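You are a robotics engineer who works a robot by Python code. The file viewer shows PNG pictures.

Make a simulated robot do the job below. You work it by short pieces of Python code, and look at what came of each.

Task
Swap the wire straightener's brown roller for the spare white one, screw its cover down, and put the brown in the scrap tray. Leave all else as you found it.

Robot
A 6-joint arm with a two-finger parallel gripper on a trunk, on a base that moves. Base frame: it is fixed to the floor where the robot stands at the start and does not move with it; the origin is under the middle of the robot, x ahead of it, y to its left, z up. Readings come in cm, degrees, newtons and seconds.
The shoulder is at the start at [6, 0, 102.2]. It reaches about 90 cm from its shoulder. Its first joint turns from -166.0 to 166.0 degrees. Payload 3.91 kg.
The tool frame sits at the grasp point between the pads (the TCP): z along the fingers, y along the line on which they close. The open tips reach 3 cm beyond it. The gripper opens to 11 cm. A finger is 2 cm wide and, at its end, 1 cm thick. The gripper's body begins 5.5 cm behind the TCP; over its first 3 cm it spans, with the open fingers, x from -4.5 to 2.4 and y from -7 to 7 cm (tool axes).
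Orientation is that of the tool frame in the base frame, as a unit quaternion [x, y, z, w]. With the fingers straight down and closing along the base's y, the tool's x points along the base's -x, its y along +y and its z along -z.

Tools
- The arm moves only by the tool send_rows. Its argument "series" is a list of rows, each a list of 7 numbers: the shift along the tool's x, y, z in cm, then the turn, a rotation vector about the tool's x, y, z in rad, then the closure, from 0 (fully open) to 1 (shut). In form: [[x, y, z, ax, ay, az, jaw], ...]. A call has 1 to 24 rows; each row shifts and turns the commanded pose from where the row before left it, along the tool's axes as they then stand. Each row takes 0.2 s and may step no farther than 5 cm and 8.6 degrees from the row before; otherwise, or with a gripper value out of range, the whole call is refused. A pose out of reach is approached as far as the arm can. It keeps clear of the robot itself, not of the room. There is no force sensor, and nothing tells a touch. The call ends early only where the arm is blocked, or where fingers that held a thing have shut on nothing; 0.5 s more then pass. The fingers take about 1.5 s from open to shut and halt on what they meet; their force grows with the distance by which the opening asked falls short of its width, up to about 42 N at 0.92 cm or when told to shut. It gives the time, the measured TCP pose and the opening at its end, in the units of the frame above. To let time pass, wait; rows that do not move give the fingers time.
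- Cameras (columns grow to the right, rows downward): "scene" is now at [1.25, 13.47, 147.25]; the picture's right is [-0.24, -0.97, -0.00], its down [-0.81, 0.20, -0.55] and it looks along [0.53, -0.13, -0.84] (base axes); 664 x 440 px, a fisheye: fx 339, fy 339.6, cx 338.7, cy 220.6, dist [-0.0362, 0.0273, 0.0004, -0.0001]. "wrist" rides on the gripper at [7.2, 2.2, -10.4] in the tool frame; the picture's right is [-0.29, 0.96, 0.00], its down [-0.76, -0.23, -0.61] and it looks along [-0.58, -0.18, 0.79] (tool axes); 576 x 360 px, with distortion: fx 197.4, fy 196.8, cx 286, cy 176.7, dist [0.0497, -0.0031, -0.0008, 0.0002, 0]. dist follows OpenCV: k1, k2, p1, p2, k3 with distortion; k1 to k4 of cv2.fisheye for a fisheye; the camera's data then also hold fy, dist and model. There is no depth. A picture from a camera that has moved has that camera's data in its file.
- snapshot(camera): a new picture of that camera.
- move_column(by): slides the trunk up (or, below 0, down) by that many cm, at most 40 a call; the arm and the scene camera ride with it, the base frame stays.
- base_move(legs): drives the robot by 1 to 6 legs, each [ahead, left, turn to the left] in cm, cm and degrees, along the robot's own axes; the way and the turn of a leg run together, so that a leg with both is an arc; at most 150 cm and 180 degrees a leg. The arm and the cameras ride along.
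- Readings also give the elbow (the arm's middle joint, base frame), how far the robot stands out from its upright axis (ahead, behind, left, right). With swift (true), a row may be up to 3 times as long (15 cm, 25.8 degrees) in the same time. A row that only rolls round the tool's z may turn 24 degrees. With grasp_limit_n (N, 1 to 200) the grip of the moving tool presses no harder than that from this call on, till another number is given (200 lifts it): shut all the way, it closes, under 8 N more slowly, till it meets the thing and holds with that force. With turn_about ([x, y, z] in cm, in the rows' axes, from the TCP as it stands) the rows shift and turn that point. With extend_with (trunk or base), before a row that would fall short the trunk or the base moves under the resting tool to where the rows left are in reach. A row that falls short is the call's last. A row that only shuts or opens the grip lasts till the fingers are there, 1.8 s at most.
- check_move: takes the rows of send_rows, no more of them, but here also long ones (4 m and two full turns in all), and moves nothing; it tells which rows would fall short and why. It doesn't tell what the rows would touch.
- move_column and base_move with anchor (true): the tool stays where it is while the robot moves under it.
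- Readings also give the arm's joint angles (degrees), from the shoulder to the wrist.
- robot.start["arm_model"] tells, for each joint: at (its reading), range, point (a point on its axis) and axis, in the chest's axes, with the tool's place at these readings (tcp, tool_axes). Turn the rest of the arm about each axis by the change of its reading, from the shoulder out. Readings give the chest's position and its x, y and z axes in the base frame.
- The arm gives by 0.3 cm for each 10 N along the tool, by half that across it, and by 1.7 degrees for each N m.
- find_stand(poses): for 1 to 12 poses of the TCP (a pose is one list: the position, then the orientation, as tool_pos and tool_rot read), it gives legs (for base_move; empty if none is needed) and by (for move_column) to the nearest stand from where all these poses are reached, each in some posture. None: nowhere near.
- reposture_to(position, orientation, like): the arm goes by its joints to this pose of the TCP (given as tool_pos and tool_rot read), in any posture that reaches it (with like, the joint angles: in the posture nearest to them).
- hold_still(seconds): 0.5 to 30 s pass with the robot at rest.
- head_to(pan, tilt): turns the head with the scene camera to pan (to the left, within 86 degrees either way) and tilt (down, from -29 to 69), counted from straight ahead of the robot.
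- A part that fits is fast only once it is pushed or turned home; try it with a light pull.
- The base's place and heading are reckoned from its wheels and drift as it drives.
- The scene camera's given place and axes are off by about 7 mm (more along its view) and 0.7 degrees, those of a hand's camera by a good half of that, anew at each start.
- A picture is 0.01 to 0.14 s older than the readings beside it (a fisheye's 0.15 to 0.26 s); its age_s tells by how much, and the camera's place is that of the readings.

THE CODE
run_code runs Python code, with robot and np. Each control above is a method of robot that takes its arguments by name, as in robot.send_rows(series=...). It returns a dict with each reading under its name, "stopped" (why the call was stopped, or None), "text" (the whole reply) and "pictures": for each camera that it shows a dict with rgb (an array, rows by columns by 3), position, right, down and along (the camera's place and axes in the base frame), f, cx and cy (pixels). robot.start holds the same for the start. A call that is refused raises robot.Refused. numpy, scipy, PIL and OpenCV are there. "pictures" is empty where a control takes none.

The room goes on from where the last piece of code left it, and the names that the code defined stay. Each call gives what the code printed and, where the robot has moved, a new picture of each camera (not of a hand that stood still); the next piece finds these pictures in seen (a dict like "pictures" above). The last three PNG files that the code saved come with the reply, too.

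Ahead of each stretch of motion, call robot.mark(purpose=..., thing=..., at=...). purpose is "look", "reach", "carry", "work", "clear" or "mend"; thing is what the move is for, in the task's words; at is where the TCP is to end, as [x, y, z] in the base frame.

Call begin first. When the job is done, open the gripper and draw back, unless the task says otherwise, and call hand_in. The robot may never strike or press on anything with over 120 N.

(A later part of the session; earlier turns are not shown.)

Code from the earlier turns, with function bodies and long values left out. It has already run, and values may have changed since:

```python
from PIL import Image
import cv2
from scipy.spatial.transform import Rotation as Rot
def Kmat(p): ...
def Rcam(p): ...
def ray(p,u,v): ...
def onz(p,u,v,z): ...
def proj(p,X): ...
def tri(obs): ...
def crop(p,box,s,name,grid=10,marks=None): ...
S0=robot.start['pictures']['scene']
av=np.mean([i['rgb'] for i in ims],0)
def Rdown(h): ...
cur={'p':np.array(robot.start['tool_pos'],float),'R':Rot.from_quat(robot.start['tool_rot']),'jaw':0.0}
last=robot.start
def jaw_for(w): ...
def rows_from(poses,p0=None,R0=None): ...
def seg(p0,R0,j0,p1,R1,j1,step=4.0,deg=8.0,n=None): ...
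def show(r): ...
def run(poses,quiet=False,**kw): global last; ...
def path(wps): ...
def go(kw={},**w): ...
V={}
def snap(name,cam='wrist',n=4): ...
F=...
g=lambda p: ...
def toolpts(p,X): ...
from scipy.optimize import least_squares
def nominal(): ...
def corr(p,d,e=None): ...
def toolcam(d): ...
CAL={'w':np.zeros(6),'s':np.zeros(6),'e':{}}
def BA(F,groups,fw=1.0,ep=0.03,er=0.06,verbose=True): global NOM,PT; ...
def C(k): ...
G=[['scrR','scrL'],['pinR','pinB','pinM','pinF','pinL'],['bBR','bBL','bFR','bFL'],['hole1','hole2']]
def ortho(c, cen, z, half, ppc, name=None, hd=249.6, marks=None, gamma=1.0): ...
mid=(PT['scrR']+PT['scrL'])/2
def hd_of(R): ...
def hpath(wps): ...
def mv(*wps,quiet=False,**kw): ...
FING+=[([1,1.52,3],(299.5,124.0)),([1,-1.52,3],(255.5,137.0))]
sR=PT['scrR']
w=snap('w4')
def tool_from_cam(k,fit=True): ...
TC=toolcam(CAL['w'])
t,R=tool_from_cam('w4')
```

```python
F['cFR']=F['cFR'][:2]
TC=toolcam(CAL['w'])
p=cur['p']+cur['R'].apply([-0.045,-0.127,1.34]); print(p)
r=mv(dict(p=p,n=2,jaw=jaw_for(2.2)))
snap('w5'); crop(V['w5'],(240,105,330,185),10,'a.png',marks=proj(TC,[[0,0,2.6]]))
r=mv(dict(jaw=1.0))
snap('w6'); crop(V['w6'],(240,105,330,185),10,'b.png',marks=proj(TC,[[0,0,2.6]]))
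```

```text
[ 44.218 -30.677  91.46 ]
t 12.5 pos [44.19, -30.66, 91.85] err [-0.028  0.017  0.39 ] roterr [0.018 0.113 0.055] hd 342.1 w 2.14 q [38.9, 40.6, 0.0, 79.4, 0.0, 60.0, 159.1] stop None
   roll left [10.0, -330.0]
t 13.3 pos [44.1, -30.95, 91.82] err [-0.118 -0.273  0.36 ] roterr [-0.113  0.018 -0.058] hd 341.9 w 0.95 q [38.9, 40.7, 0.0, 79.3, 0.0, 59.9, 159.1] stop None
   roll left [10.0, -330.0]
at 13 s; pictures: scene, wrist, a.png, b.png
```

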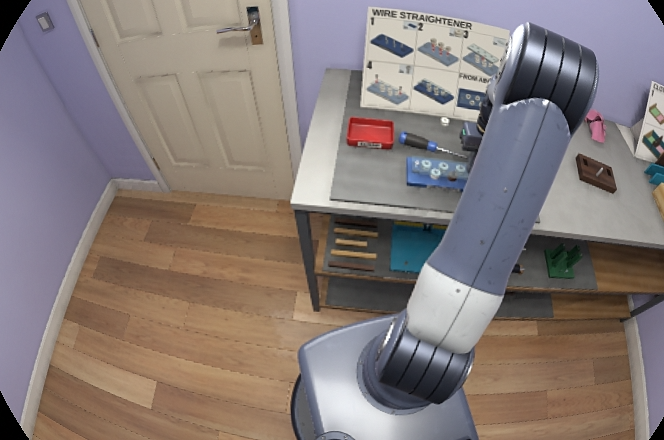

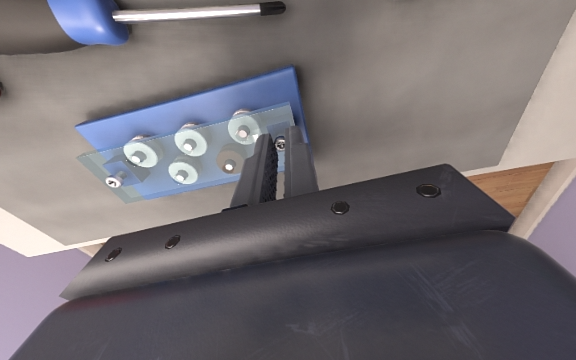

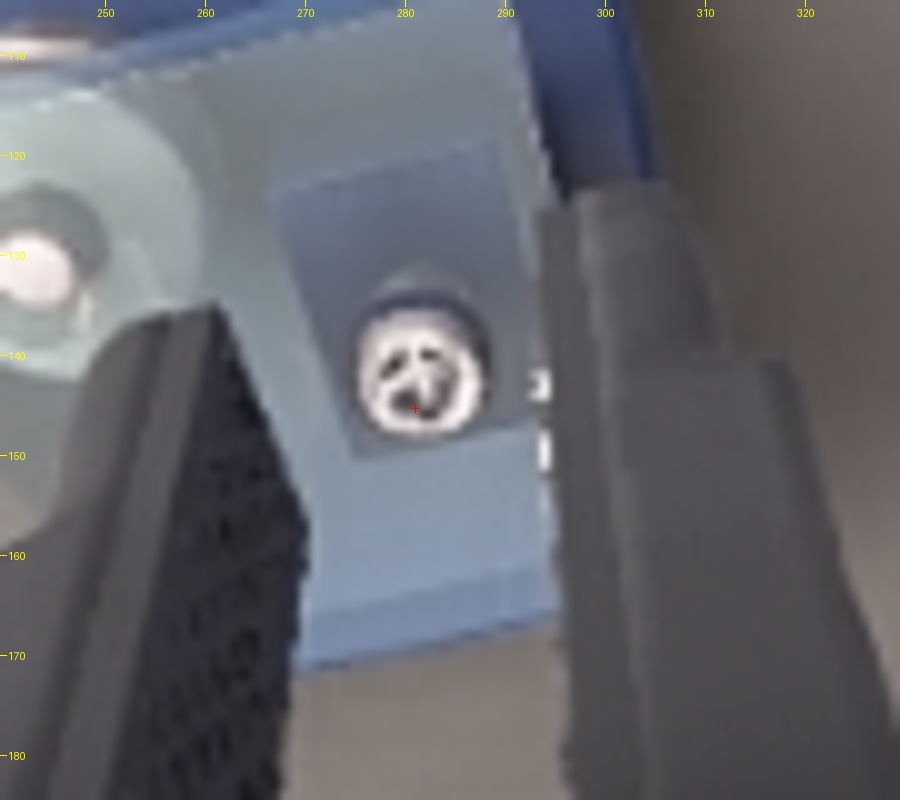

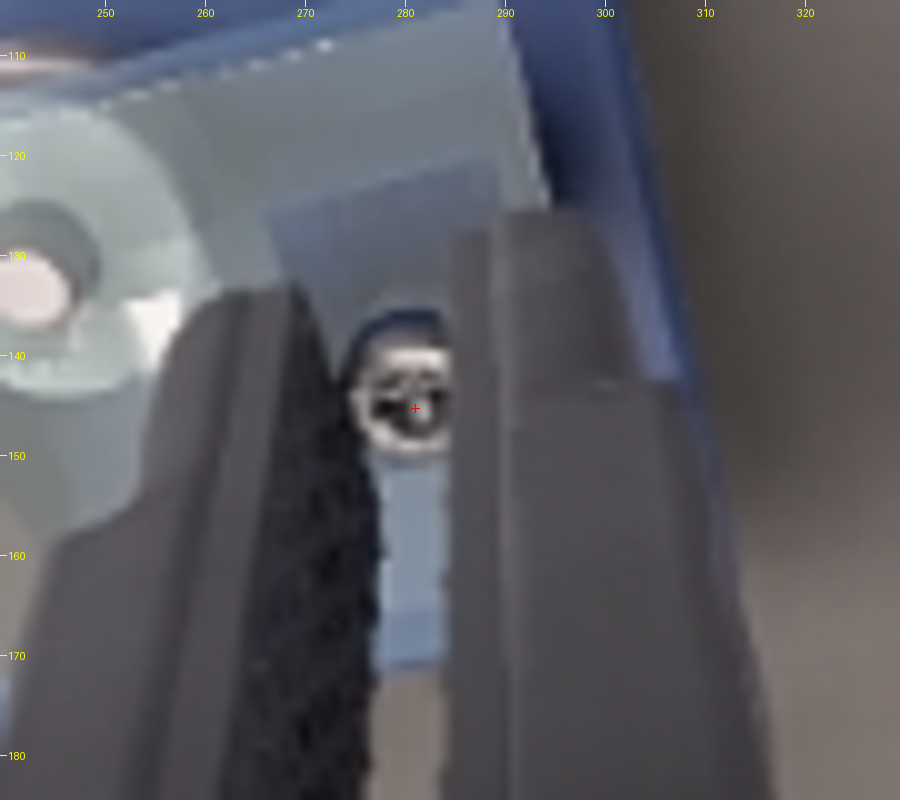

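```python
AM=robot.start['arm_model']
def fk(r):
    q=np.array(r['joint angles']); p=np.array(AM['tcp'],float); R=Rot.from_matrix(np.array(AM['tool_axes']).T)
    for i in range(6,-1,-1):
        a=np.array(AM['axis'][i]); 
        if np.linalg.norm(a)<.5: continue
        T=Rot.from_rotvec(a*np.radians(q[i]-AM['at'][i])); o=np.array(AM['point'][i]); p=o+T.apply(p-o); R=T*R
    Cx=np.array(r['chest axes']).T
    return np.array(r['chest position'])+Cx@p, Rot.from_matrix(Cx)*R
print(fk(last)[0], tool_from_cam('w6',False)[0], tool_from_cam('w5',False)[0])
robot.mark(purpose='work',thing="right cover screw (unscrew)",at=list(map(float,cur['p'])))
r=mv(dict(h=2,n=3))
print(fk(r)[0])
snap('w7'); crop(V['w7'],(240,105,330,185),10,'b.png',marks=proj(TC,[[0,0,2.6]]))
crop(V['w7'],(60,40,340,240),4,'a.png',marks=proj(C('w7'),list(PT.values())))
```

```text
[ 44.212 -30.904  91.774] [ 44.216 -30.613  91.872] [ 44.181 -30.556  91.874]
t 14.3 pos [44.1, -30.94, 91.82] err [-0.118 -0.263  0.36 ] roterr [-0.113 -0.117 -0.167] hd 1.8 w 0.94 q [38.8, 40.6, 0.0, 79.5, 0.0, 59.7, 139.4] stop None
   roll left [30.0, -310.0]
[ 44.237 -30.8    91.746]
at 14 s; pictures: scene, wrist, b.png, a.png
```

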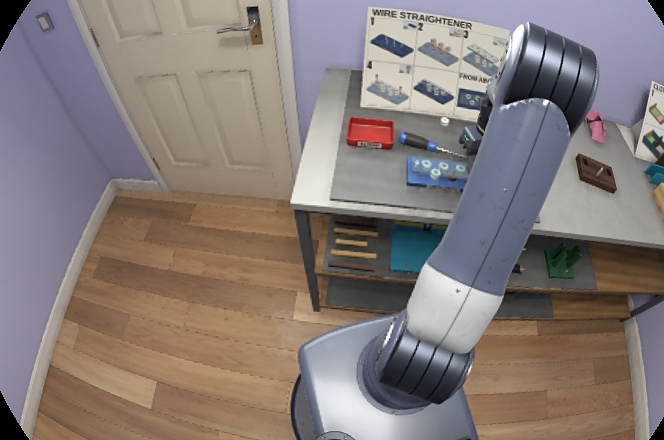

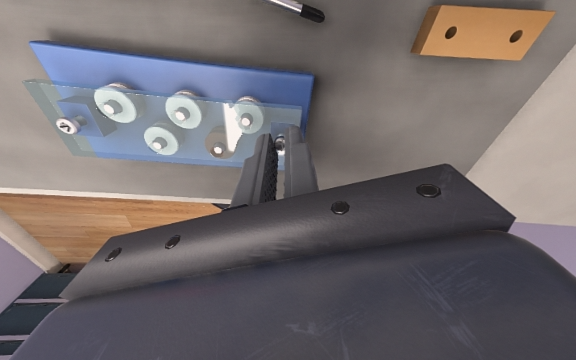

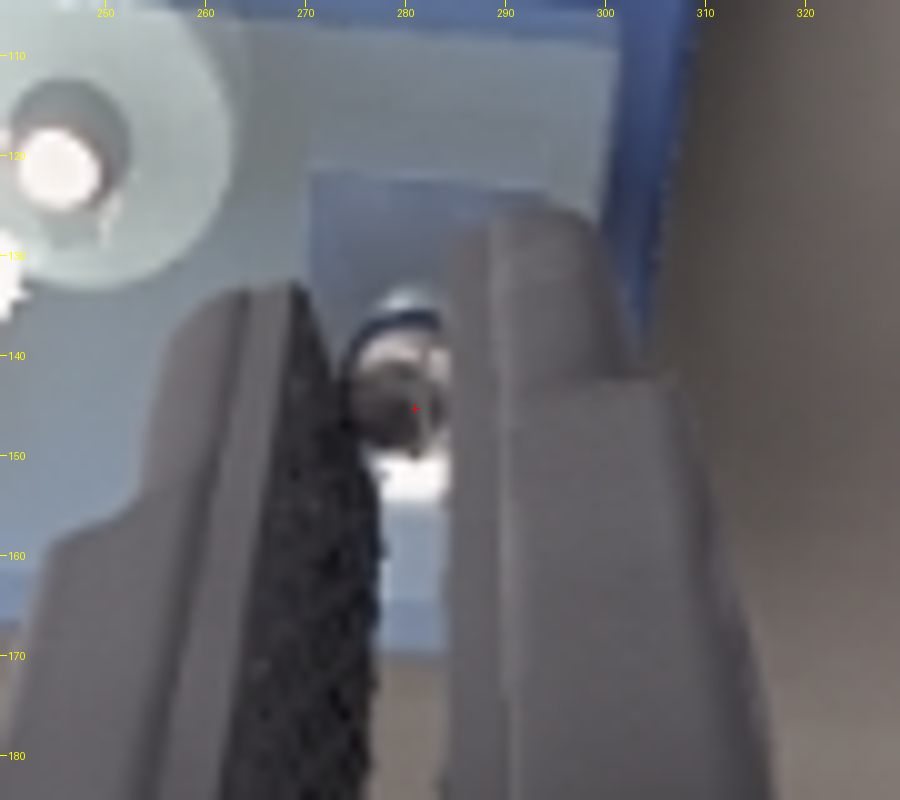

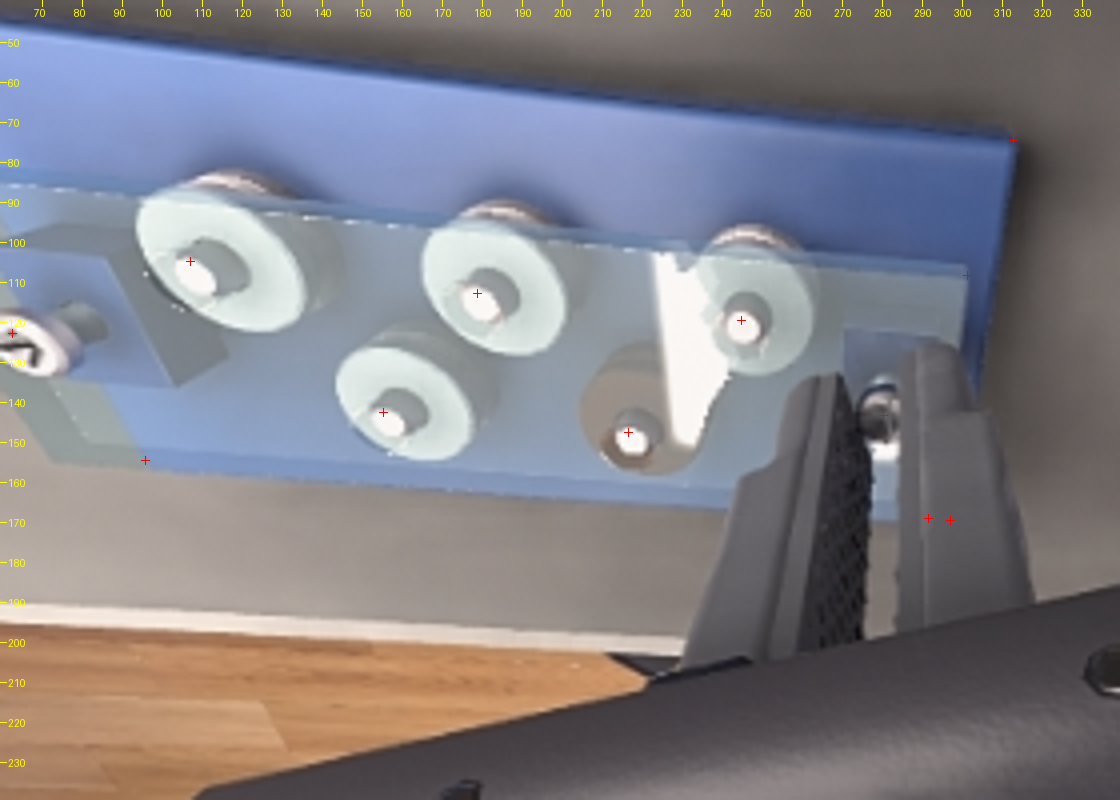

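```python
r=mv(dict(p=cur['p']+[0,-0.08,0.15],h=10),dict(h=297))
snap('w8')
r=mv(dict(jaw=jaw_for(2.2)))
snap('w9'); 
def headview(k,z=None,name=None):
    return ortho(C(k),PT['scrR'],z or 89.0,1.0,200,name)
crop(V['w8'],(240,105,330,185),10,'a.png',marks=proj(TC,[[0,0,2.6]]))
crop(V['w9'],(240,105,330,185),10,'b.png',marks=proj(TC,[[0,0,2.6]]))
Image.fromarray(np.hstack([headview(k) for k in ['w2','w5','w9']])).save('c.png')
```

```text
t 17.5 pos [44.23, -30.88, 91.84] err [ 0.012 -0.123  0.23 ] roterr [ 0.06   0.098 -0.087] hd 296.9 w 0.95 q [38.9, 40.7, 0.0, 79.2, -0.1, 60.3, -155.8] stop None
   roll left [320.0, -10.0]
t 18.0 pos [44.1, -30.86, 91.78] err [-0.118 -0.103  0.17 ] roterr [ 0.022  0.255 -0.185] hd 296.8 w 2.12 q [39.0, 40.7, 0.0, 79.4, -0.2, 60.1, -155.8] stop None
   roll left [320.0, -10.0]
at 18 s; pictures: scene, wrist, a.png, b.png, c.png
```

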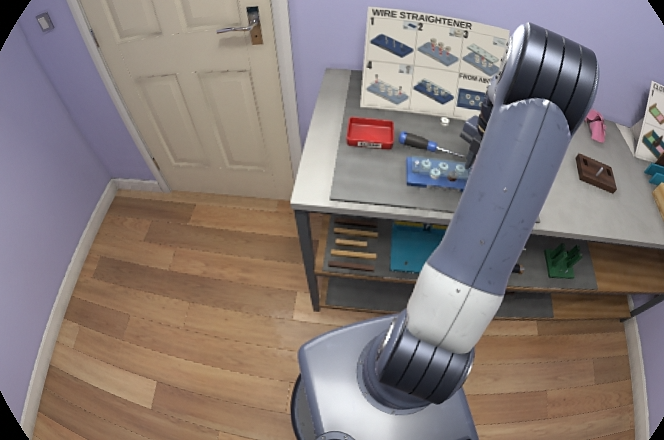

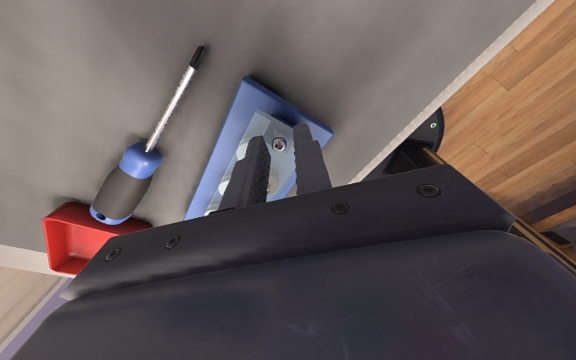

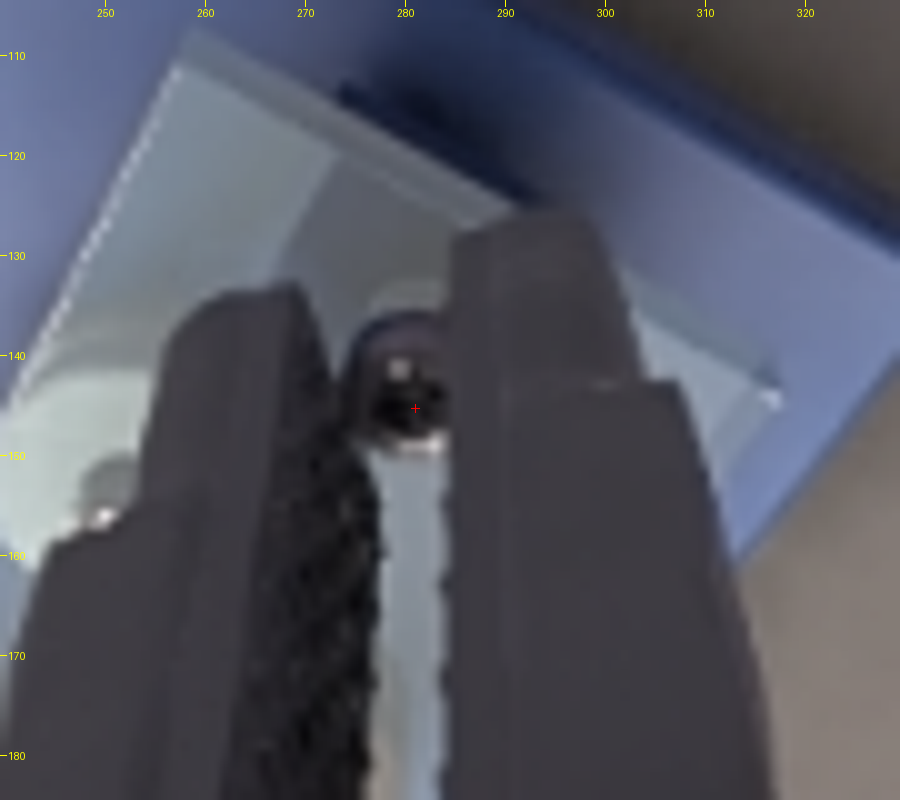

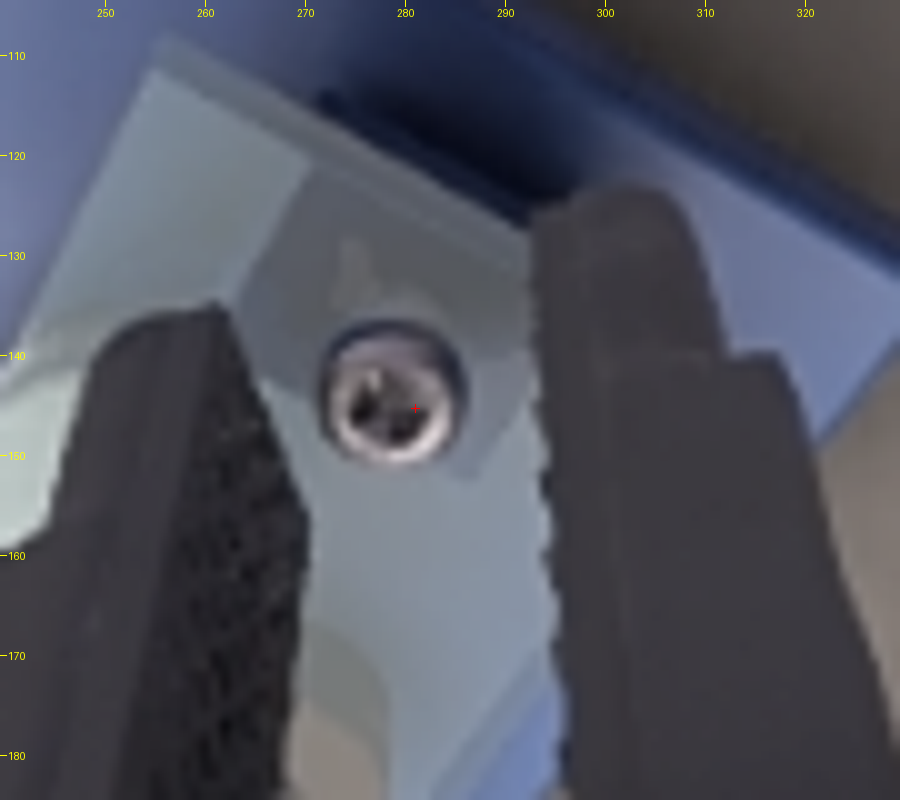

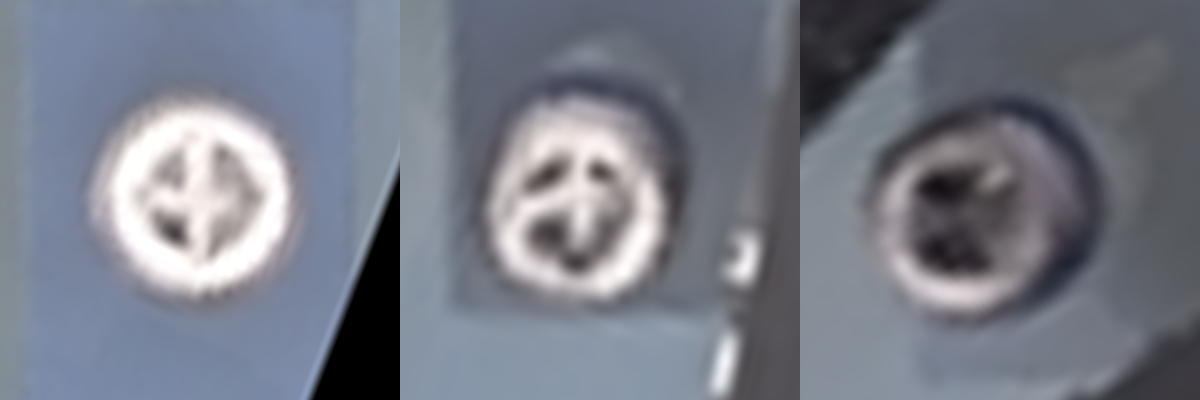

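```python
r=mv(dict(h=-18))
snap('w10',n=8)
Image.fromarray(np.hstack([headview(k) for k in ['w4','w5','w10']])).save('c.png')
crop(V['w10'],(240,105,330,185),10,'b.png',marks=proj(TC,[[0,0,2.6]]))
```

```text
t 21.5 pos [44.3, -30.79, 91.79] err [ 0.082 -0.033  0.18 ] roterr [ 0.018  0.113 -0.058] hd 341.9 w 2.16 q [38.9, 40.7, 0.0, 79.3, 0.0, 60.0, 159.4] stop None
   roll left [10.0, -330.0]
at 21 s; pictures: scene, wrist, c.png, b.png
```

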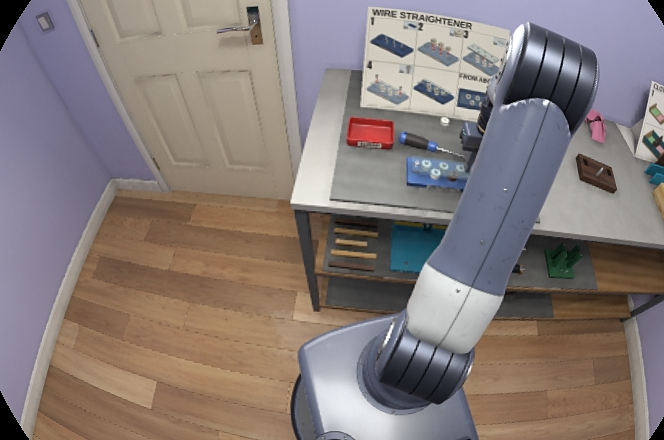

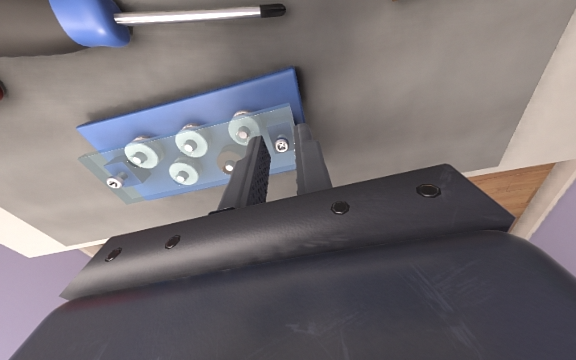

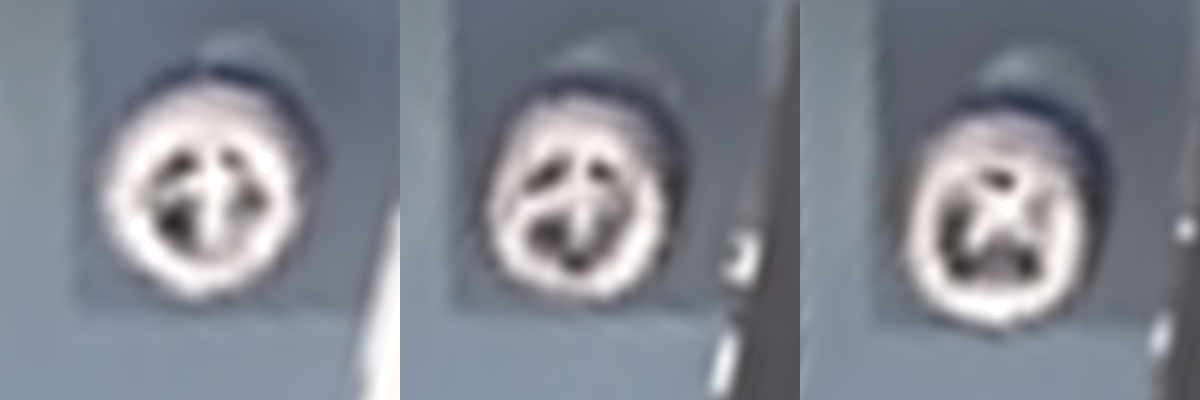

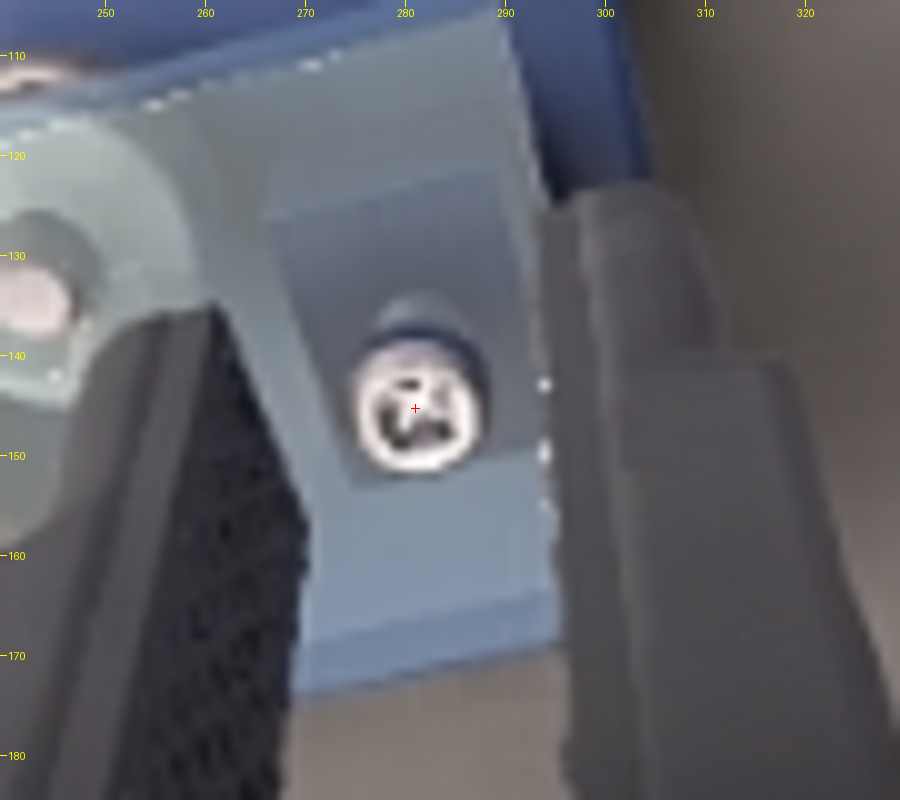

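```python
def gray(k): return cv2.cvtColor(V[k]['rgb'],cv2.COLOR_RGB2GRAY)
def flow(a,b,pts,win=15):
    p0=np.array(pts,np.float32).reshape(-1,1,2); p1,st,er=cv2.calcOpticalFlowPyrLK(gray(a),gray(b),p0,None,winSize=(win,win),maxLevel=1,criteria=(3,50,.001)); return (p1-p0).reshape(-1,2)
pts=dict(drv1=(261,10),drv2=(116,17),matc=(500,165),bBR=(294,68),bBL=(77,125),scrL=(113,181),pinL=(137,155),pinM=(188,144),pinF=(181,175),scrR=(281,143))
for n,d in zip(pts,flow('w5','w10',list(pts.values()))): print(n,d)
snap('s10','scene')
crop(np.hstack([V['s10']['rgb'][150:200,400:470],S0['rgb'][150:200,400:470],128+2*(V['s10']['rgb'][150:200,400:470].astype(float)-S0['rgb'][150:200,400:470])]),(0,0,210,50),7,'a.png',grid=0)
crop(av,(360,55,425,110),14,'b.png')
```

```text
drv1 [-0.568  3.251]
drv2 [-0.166  3.567]
matc [1.926 2.277]
bBR [-0.295  2.673]
bBL [-0.672  2.962]
scrL [-0.817  2.939]
pinL [-0.692  2.763]
pinM [-0.568  2.796]
pinF [-0.617  2.75 ]
scrR [-0.485  3.484]
at 21 s; pictures: a.png, b.png
```

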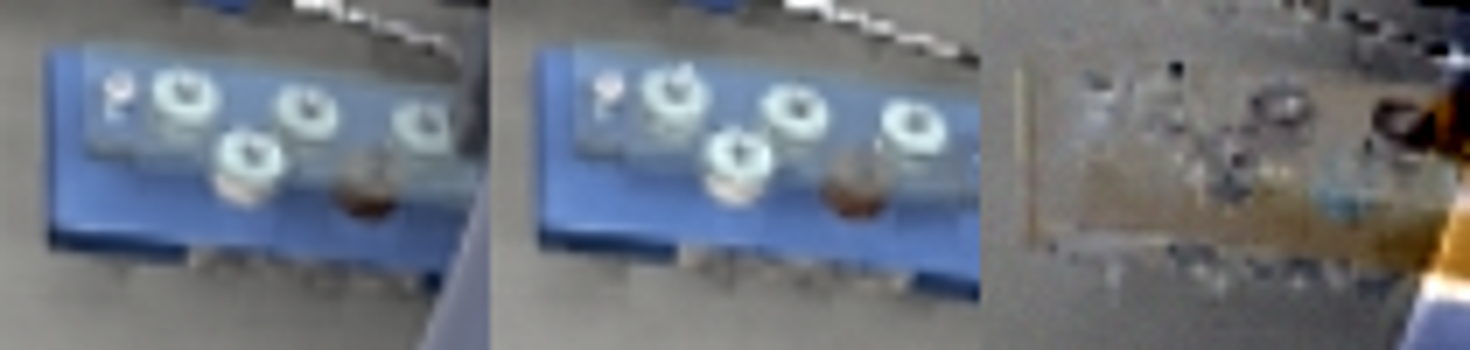

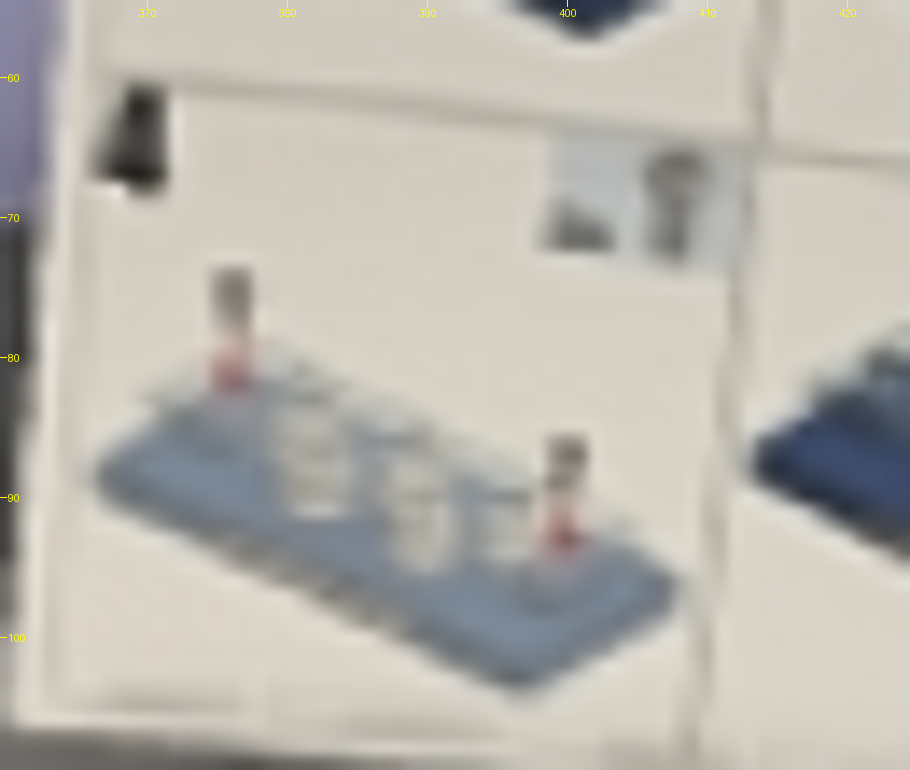

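```python
cnt=[10]
def nsnap(n=4):
    cnt[0]+=1; k='w%d'%cnt[0]; snap(k,n=n); return k
r=mv(dict(jaw=1.0),dict(p=cur['p']+[0,0,0.08],h=-10),dict(h=307))
a=nsnap()
r=mv(dict(p=cur['p']+[0,0,0.3],n=1))
b=nsnap()
crop(V[a],(120,30,360,230),4,'a.png');crop(V[b],(120,30,360,230),4,'b.png')
names=['bBR','bFR','cBR','cFR','tip','scrR']
print(a,b)
for n,d in zip(names,flow(a,b,proj(C(a),[PT[n] for n in names]))): print(n,d)
```

```text
t 25.3 pos [44.31, -30.76, 91.97] err [ 0.092 -0.003  0.28 ] roterr [0.051 0.103 0.433] hd 307.4 w 0.95 q [38.9, 40.6, 0.0, 79.3, 0.0, 60.2, -166.2] stop None
   roll left [330.0, 0.0]
t 25.7 pos [44.31, -30.76, 91.97] err [ 0.092 -0.003 -0.02 ] roterr [0.102 0.205 0.28 ] hd 307.3 w 0.95 q [38.9, 40.6, 0.0, 79.2, 0.0, 60.4, -166.0] stop None
   roll left [330.0, 0.0]
w11 w12
bBR [ 0.969 -0.395]
bFR [-0.25   0.542]
cBR [ 0.348 -0.322]
cFR [0.092 0.173]
tip [ 1.008 -1.302]
scrR [ 0.161 -0.141]
at 26 s; pictures: scene, wrist, a.png, b.png
```

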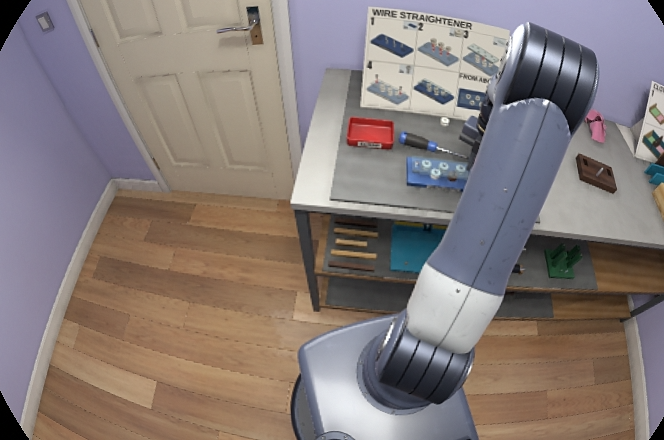

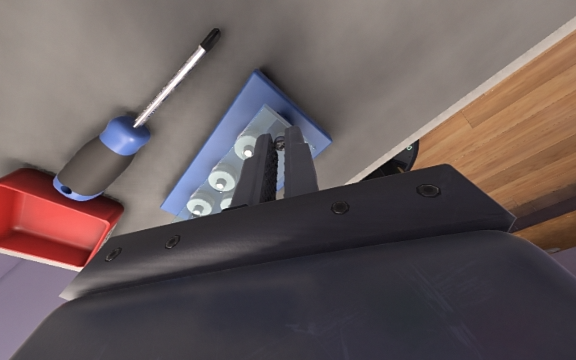

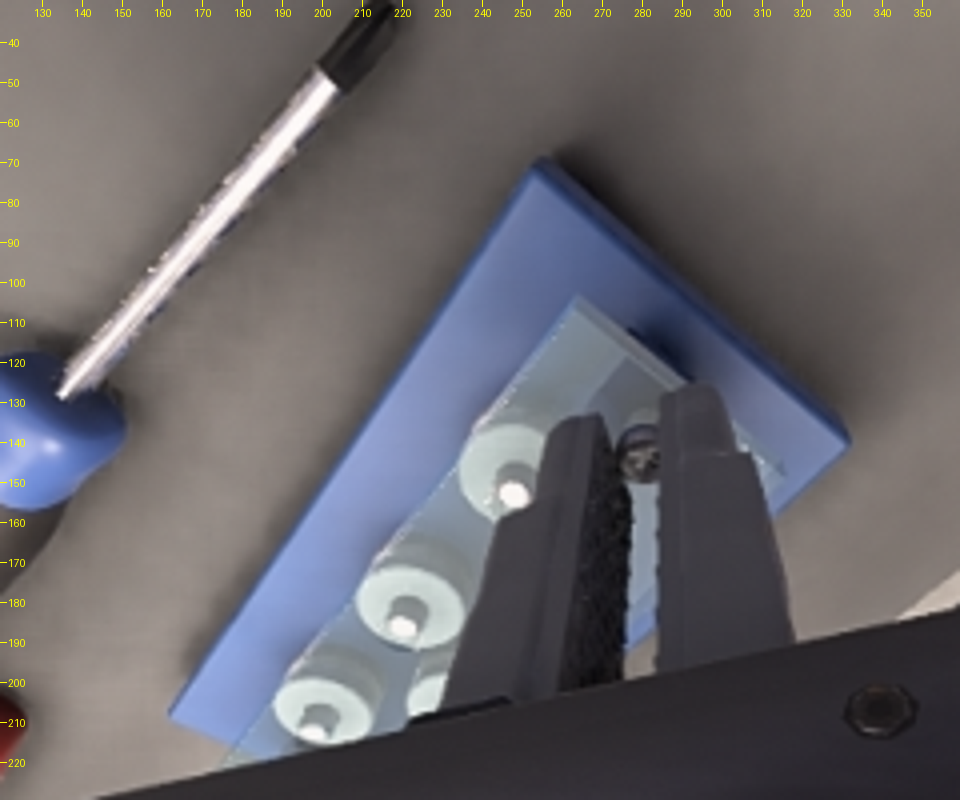

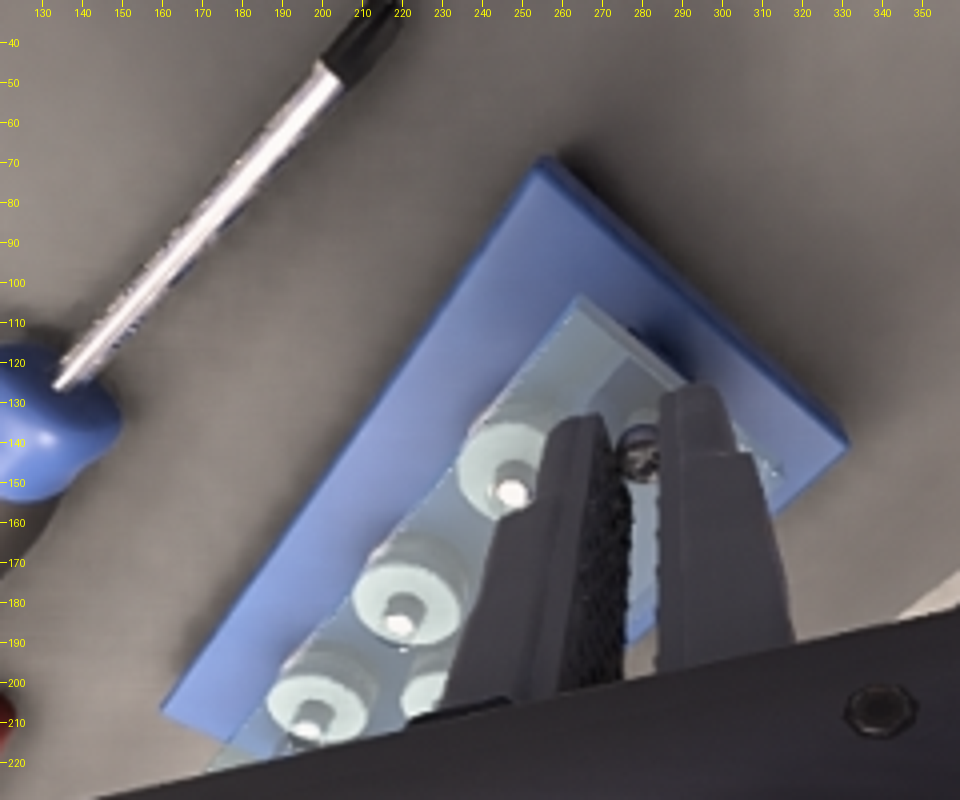

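```python
import time
def nsnap(n=4):
    time.sleep(0.5); cnt[0]+=1; k='w%d'%cnt[0]; snap(k,n=n); return k
b=nsnap(); ref_hi=b; ref_lo='w10'
def rise(k):
    d=flow('w10',k,[(294,71),(188,147),(181,178),(243,134),(281,146)]); return (d[4,1]-d[:4,1].mean())/7.5+0.09,d[:4].mean(0)
hi_pts=[(256,70),(331,140),(264,105),(247,152),(219,185),(218,30),(134,125)]
def stroke_out():
    mv(dict(p=cur['p']+[0,0,-0.28],n=1),dict(jaw=jaw_for(2.2)),dict(h=-18),quiet=True)
    k=nsnap(); print(k,'rise',rise(k))
    mv(dict(jaw=1.0),dict(p=cur['p']+[0,0,0.08],h=-10),dict(h=307),dict(p=cur['p']+[0,0,0.37],n=1))
    k2=nsnap(); print(k2,flow(ref_hi,k2,hi_pts).round(1).tolist())
    Image.fromarray(np.hstack([V[k]['rgb'][100:190,235:335],V[k2]['rgb'][100:190,235:335]])).resize((1400,630),Image.BICUBIC).save('a.png')
stroke_out()
```

```text
w14 rise (np.float32(0.25416067), array([ 0.49 , -1.753], dtype=float32))
t 33.6 pos [44.3, -30.85, 91.87] err [ 0.082 -0.093 -0.21 ] roterr [0.102 0.205 0.177] hd 307.2 w 0.94 q [38.9, 40.5, 0.0, 79.3, -0.1, 60.3, -166.1] stop None
   roll left [330.0, 0.0]
w15 [[-0.10000000149011612, 0.4000000059604645], [0.0, -0.4000000059604645], [0.0, -0.20000000298023224], [0.30000001192092896, 0.20000000298023224], [0.6000000238418579, 0.6000000238418579], [-0.6000000238418579, 1.2000000476837158], [0.4000000059604645, 1.399999976158142]]
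at 34 s; pictures: scene, wrist, a.png
```

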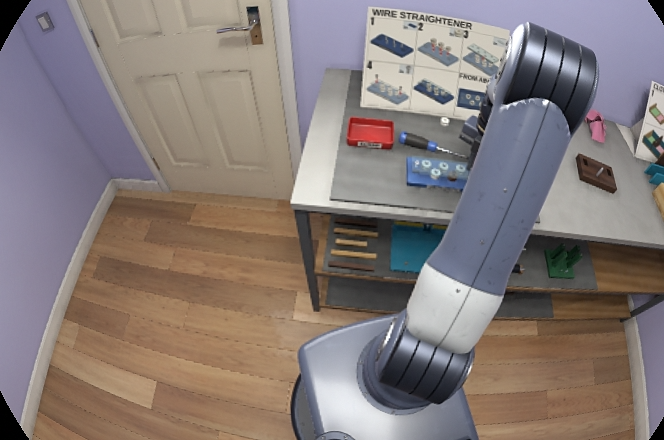

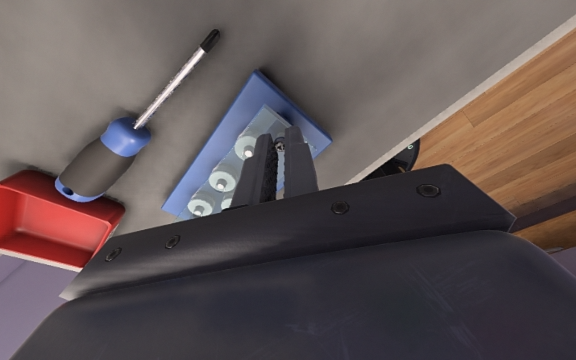

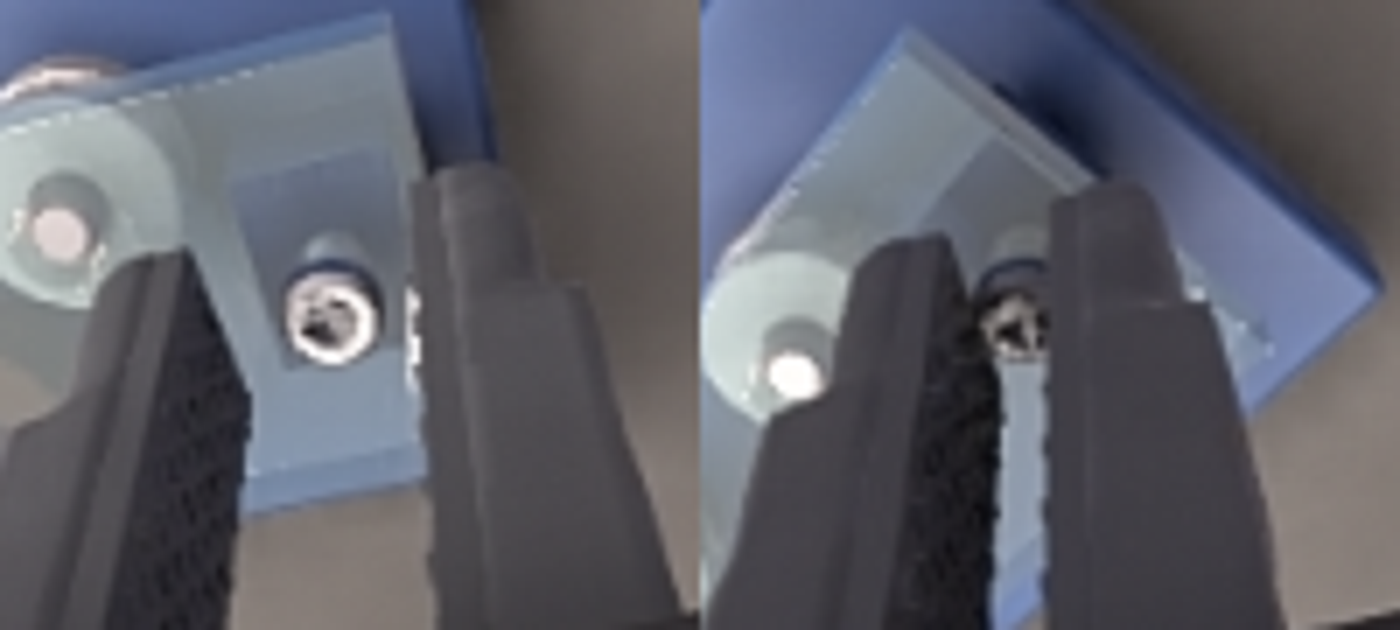

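```python
def blob(k,uv,r=5):
    g=V[k]['rgb'].astype(float); s=g[...,0]-0.6*g[...,1]+0.0*g[...,2]
    u,v=uv
    for it in range(6):
        U,Vv=np.meshgrid(np.arange(int(u)-r-1,int(u)+r+3),np.arange(int(v)-r-1,int(v)+r+3)); m=(U-u)**2+(Vv-v)**2<=r*r; a=s[Vv,U]
        lo,hi=np.percentile(a[m],15),np.percentile(a[m],95); w=np.clip((a-(lo+.35*(hi-lo)))/(.3*(hi-lo)),0,1)*m; u,v=(w*U).sum()/w.sum(),(w*Vv).sum()/w.sum()
    return u,v
def camat(p,R,k=None):
    c=dict(TC if k is None else V[k]); M=R.as_matrix()@Rcam(TC); c['position']=p+R.apply(TC['position']); c['right'],c['down'],c['along']=M[:,0],M[:,1],M[:,2]; return c
def pnp(k,obs,rs=0.15):
    p0,R0=tool_from_cam(k,False); R0=Rot.from_quat([R0.as_quat(),V[k]['tq']]).mean()
    X=np.array([PT[o[0]] if isinstance(o[0],str) else o[0] for o in obs]); uv=np.array([o[1:3] for o in obs],float)
    f=lambda x:np.concatenate([(proj(camat(p0+x[:3],Rot.from_rotvec(np.radians(x[3:]))*R0),X)-uv).ravel()/.35,x[3:]/rs,x[:3]/.3])
    s=least_squares(f,np.zeros(6),loss='soft_l1',f_scale=2); p=p0+s.x[:3];R=Rot.from_rotvec(np.radians(s.x[3:]))*R0
    V[k]['fit']=(p,R); print(k,'pose',p,'vs cmd',p-V[k]['cp'],np.degrees((R*Rot.from_quat(V[k]['cq']).inv()).as_rotvec()),'res',(s.fun[:-6]*.35).round(1)); return p,R
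def pnp_pins(k,names):
    c=C(k); return pnp(k,[(n,*blob(k,proj(c,PT[n])[0])) for n in names])
def CF(k): return camat(*V[k]['fit'],k) if 'fit' in V[k] else C(k)
for k in ['w4','w5','w6','w10','w14']: pnp_pins(k,['pinL','pinM','pinF','pinR'])
for k in ['w11','w12','w13','w15']: pnp_pins(k,['pinL','pinM','pinR'])
def headview(k,z=None,name=None,at='scrR'):
    im=ortho(CF(k),PT[at],z or 89.0,1.0,150,name).copy(); im[150,::6]=(255,0,0); im[::6,150]=(255,0,0); return im
Image.fromarray(np.hstack([headview(k) for k in ['w4','w5','w10','w14']])).save('c.png')
```

```text
w4 pose [ 44.209 -30.797  92.773] vs cmd [-0.012  0.014 -0.027] [-0.017  0.003 -0.128] res [ 0.1 -0.1 -0.1  0.3 -0.4 -0.4  0.2  0.2]
w5 pose [ 44.264 -30.731  91.953] vs cmd [ 0.046 -0.054  0.493] [ 0.004  0.051 -0.135] res [ 0.  -0.4 -0.1  0.  -0.2 -0.1  0.3  0.5]
w6 pose [ 44.287 -30.762  91.752] vs cmd [ 0.07  -0.085  0.292] [-0.097 -0.043 -0.105] res [-0.  -0.2 -0.3  0.   0.1 -0.2  0.2  0.3]
w10 pose [ 44.366 -30.823  91.786] vs cmd [ 0.148 -0.067  0.176] [-0.076  0.091 -0.228] res [-0.1 -0.2 -0.2  0.1  0.2 -0.2  0.1  0.2]
w14 pose [ 44.271 -30.687  91.708] vs cmd [ 0.053  0.07  -0.002] [0.207 0.046 0.159] res [ 0.1 -0.  -0.2  0.3  0.  -0.1  0.1 -0.1]
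w11 pose [ 44.258 -30.799  91.821] vs cmd [ 0.04  -0.043  0.131] [0.079 0.152 0.47 ] res [ 0.8  0.9 -0.7 -1.   0.   0.1]
w12 pose [ 44.226 -30.736  91.756] vs cmd [ 0.008  0.021 -0.234] [0.118 0.259 0.241] res [ 0.   0.2  0.  -0.3 -0.1  0.1]
w13 pose [ 44.23  -30.737  91.76 ] vs cmd [ 0.012  0.02  -0.23 ] [0.114 0.261 0.236] res [ 0.1  0.2 -0.1 -0.3  0.   0.1]
w15 pose [ 44.229 -30.732  91.735] vs cmd [ 0.011  0.025 -0.345] [0.06  0.173 0.467] res [ 2.4  2.8 -0.4 -0.7 -0.3 -0.1]
at 34 s; pictures: c.png
```

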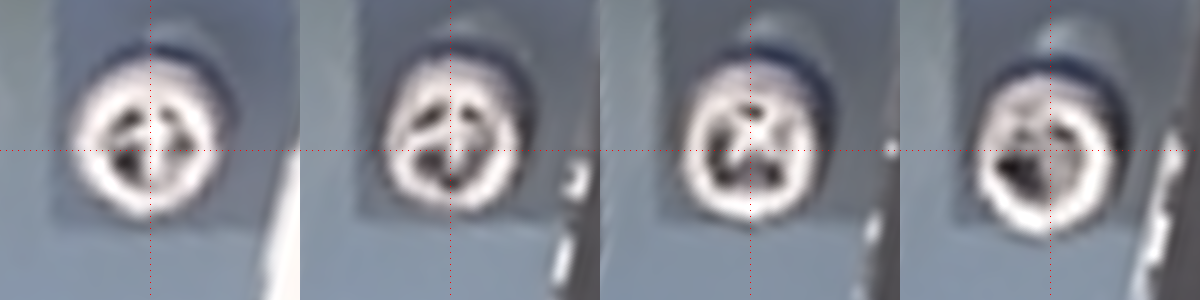

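```python
def stroke_out(down=0.45):
    mv(dict(p=cur['p']+[0,0,-down],n=1),dict(jaw=jaw_for(2.2)),dict(h=-18))
    k=nsnap(); pnp_pins(k,['pinL','pinM','pinF','pinR'])
    mv(dict(jaw=1.0),dict(p=cur['p']+[0,0,0.12],h=-10),dict(h=307),dict(p=cur['p']+[0,0,0.4],n=1))
    k2=nsnap(); print(k2,flow(ref_hi,k2,hi_pts).T); pnp_pins(k2,['pinM','pinR'])
    Image.fromarray(np.hstack([V[k]['rgb'][100:190,235:335],V[k2]['rgb'][100:190,235:335]])).resize((1400,630),Image.BICUBIC).save('a.png')
    return k,k2
k,k2=stroke_out(0.33)
Image.fromarray(np.hstack([headview(k) for k in ['w5','w10','w14',k]])).save('c.png')
```

```text
t 37.4 pos [44.31, -30.87, 91.83] err [ 0.092 -0.113  0.08 ] roterr [ 0.113 -0.018  0.055] hd 342.1 w 2.22 q [38.9, 40.6, 0.0, 79.3, 0.1, 60.1, 159.0] stop None
   roll left [10.0, -330.0]
w16 pose [ 44.195 -30.724  91.786] vs cmd [-0.023  0.032  0.036] [ 0.065 -0.019  0.08 ] res [-0.  -0.1 -0.4  0.1  0.4  0.   0.  -0. ]
t 41.5 pos [44.3, -30.85, 91.88] err [ 0.082 -0.093 -0.27 ] roterr [ 0.103 -0.051  0.536] hd 307.5 w 0.94 q [38.9, 40.6, 0.0, 79.3, 0.0, 60.3, -166.4] stop None
   roll left [330.0, 0.0]
w17 [[-0.405  0.292 -0.13   0.303  1.074 -0.971  1.075]
 [ 0.611 -0.461  0.153  0.2    0.672  1.79   2.169]]
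w17 pose [ 44.315 -30.791  91.762] vs cmd [ 0.097 -0.034 -0.388] [0.099 0.005 0.385] res [-0.5 -0.6  0.4  0.5]
at 41 s; pictures: scene, wrist, a.png, c.png
```

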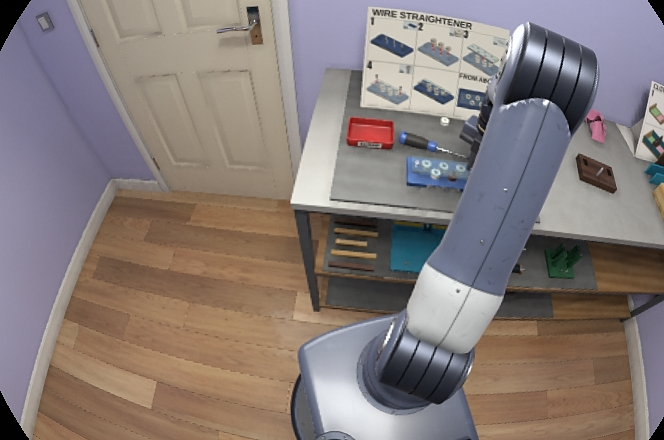

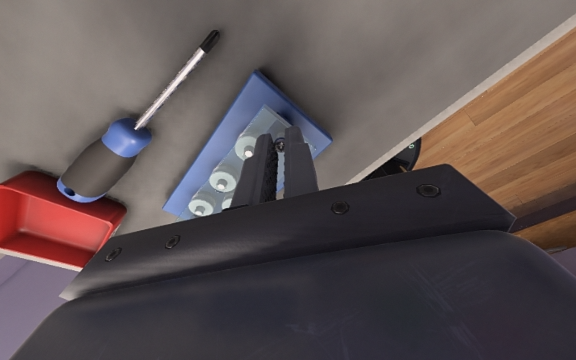

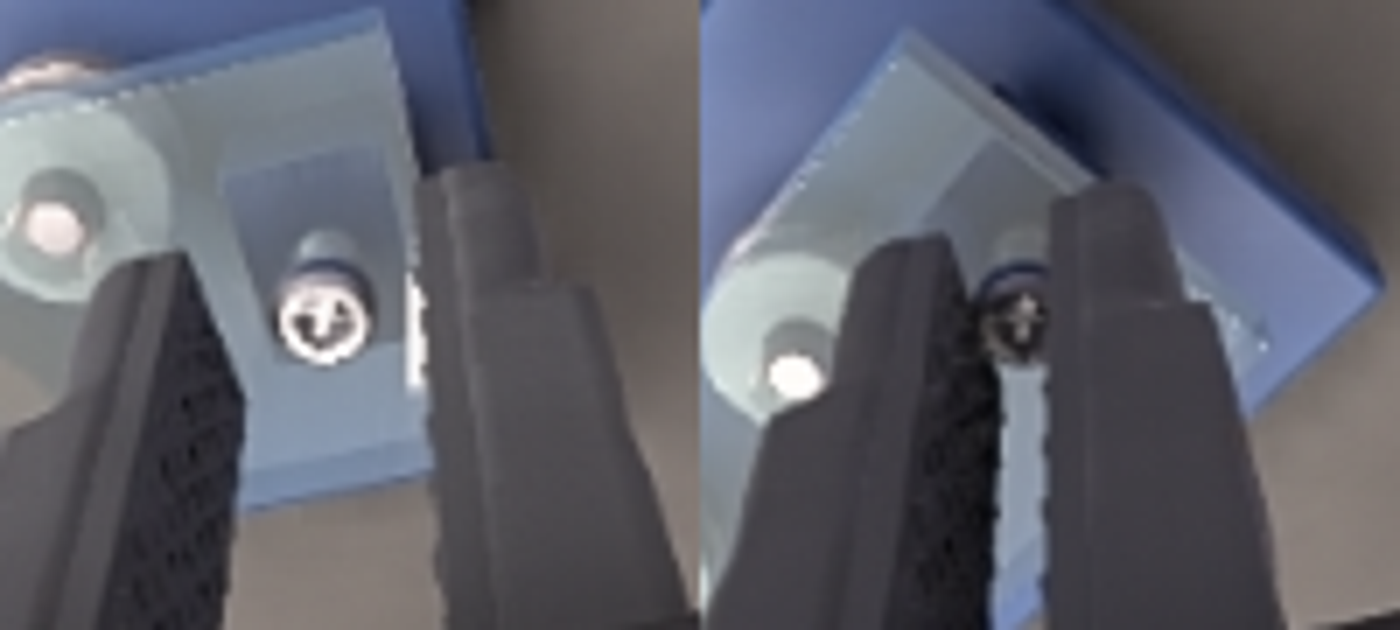

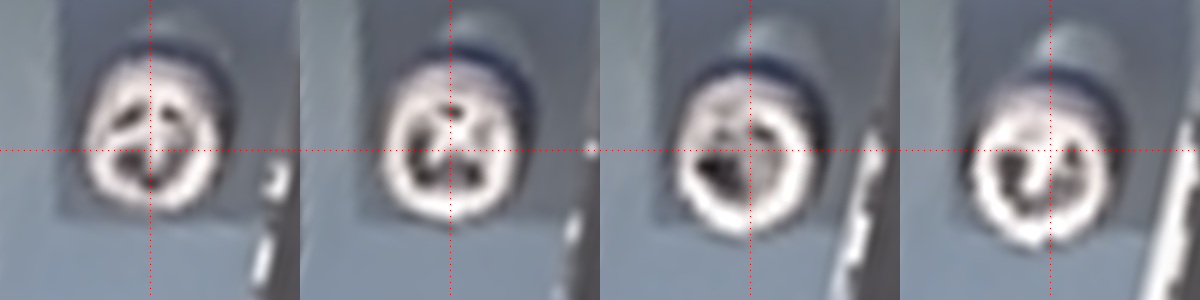

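```python
mv(dict(p=cur['p']+[0,0,0.4],n=1))
k3=nsnap(); print(k3,flow(k2,k3,hi_pts).T); pnp_pins(k3,['pinM','pinR']);
Image.fromarray(np.hstack([V[k2]['rgb'][100:190,235:335],V[k3]['rgb'][100:190,235:335]])).resize((1400,630),Image.BICUBIC).save('a.png')
```

```text
t 42.1 pos [44.37, -30.73, 92.27] err [ 0.152  0.027 -0.28 ] roterr [0.051 0.103 0.28 ] hd 307.3 w 0.94 q [38.8, 40.2, 0.0, 79.1, -0.1, 60.6, -166.0] stop None
   roll left [330.0, 0.0]
w18 [[ 0.866  0.141  0.31   0.032 -0.261  3.566  2.231]
 [-0.755  0.063 -0.117 -0.377 -1.379 -1.144 -3.095]]
w18 pose [ 44.251 -30.843  91.992] vs cmd [ 0.034 -0.086 -0.558] [-0.044  0.113  0.272] res [ 0.  -0.1 -0.   0.1]
at 42 s; pictures: scene, wrist, a.png
```

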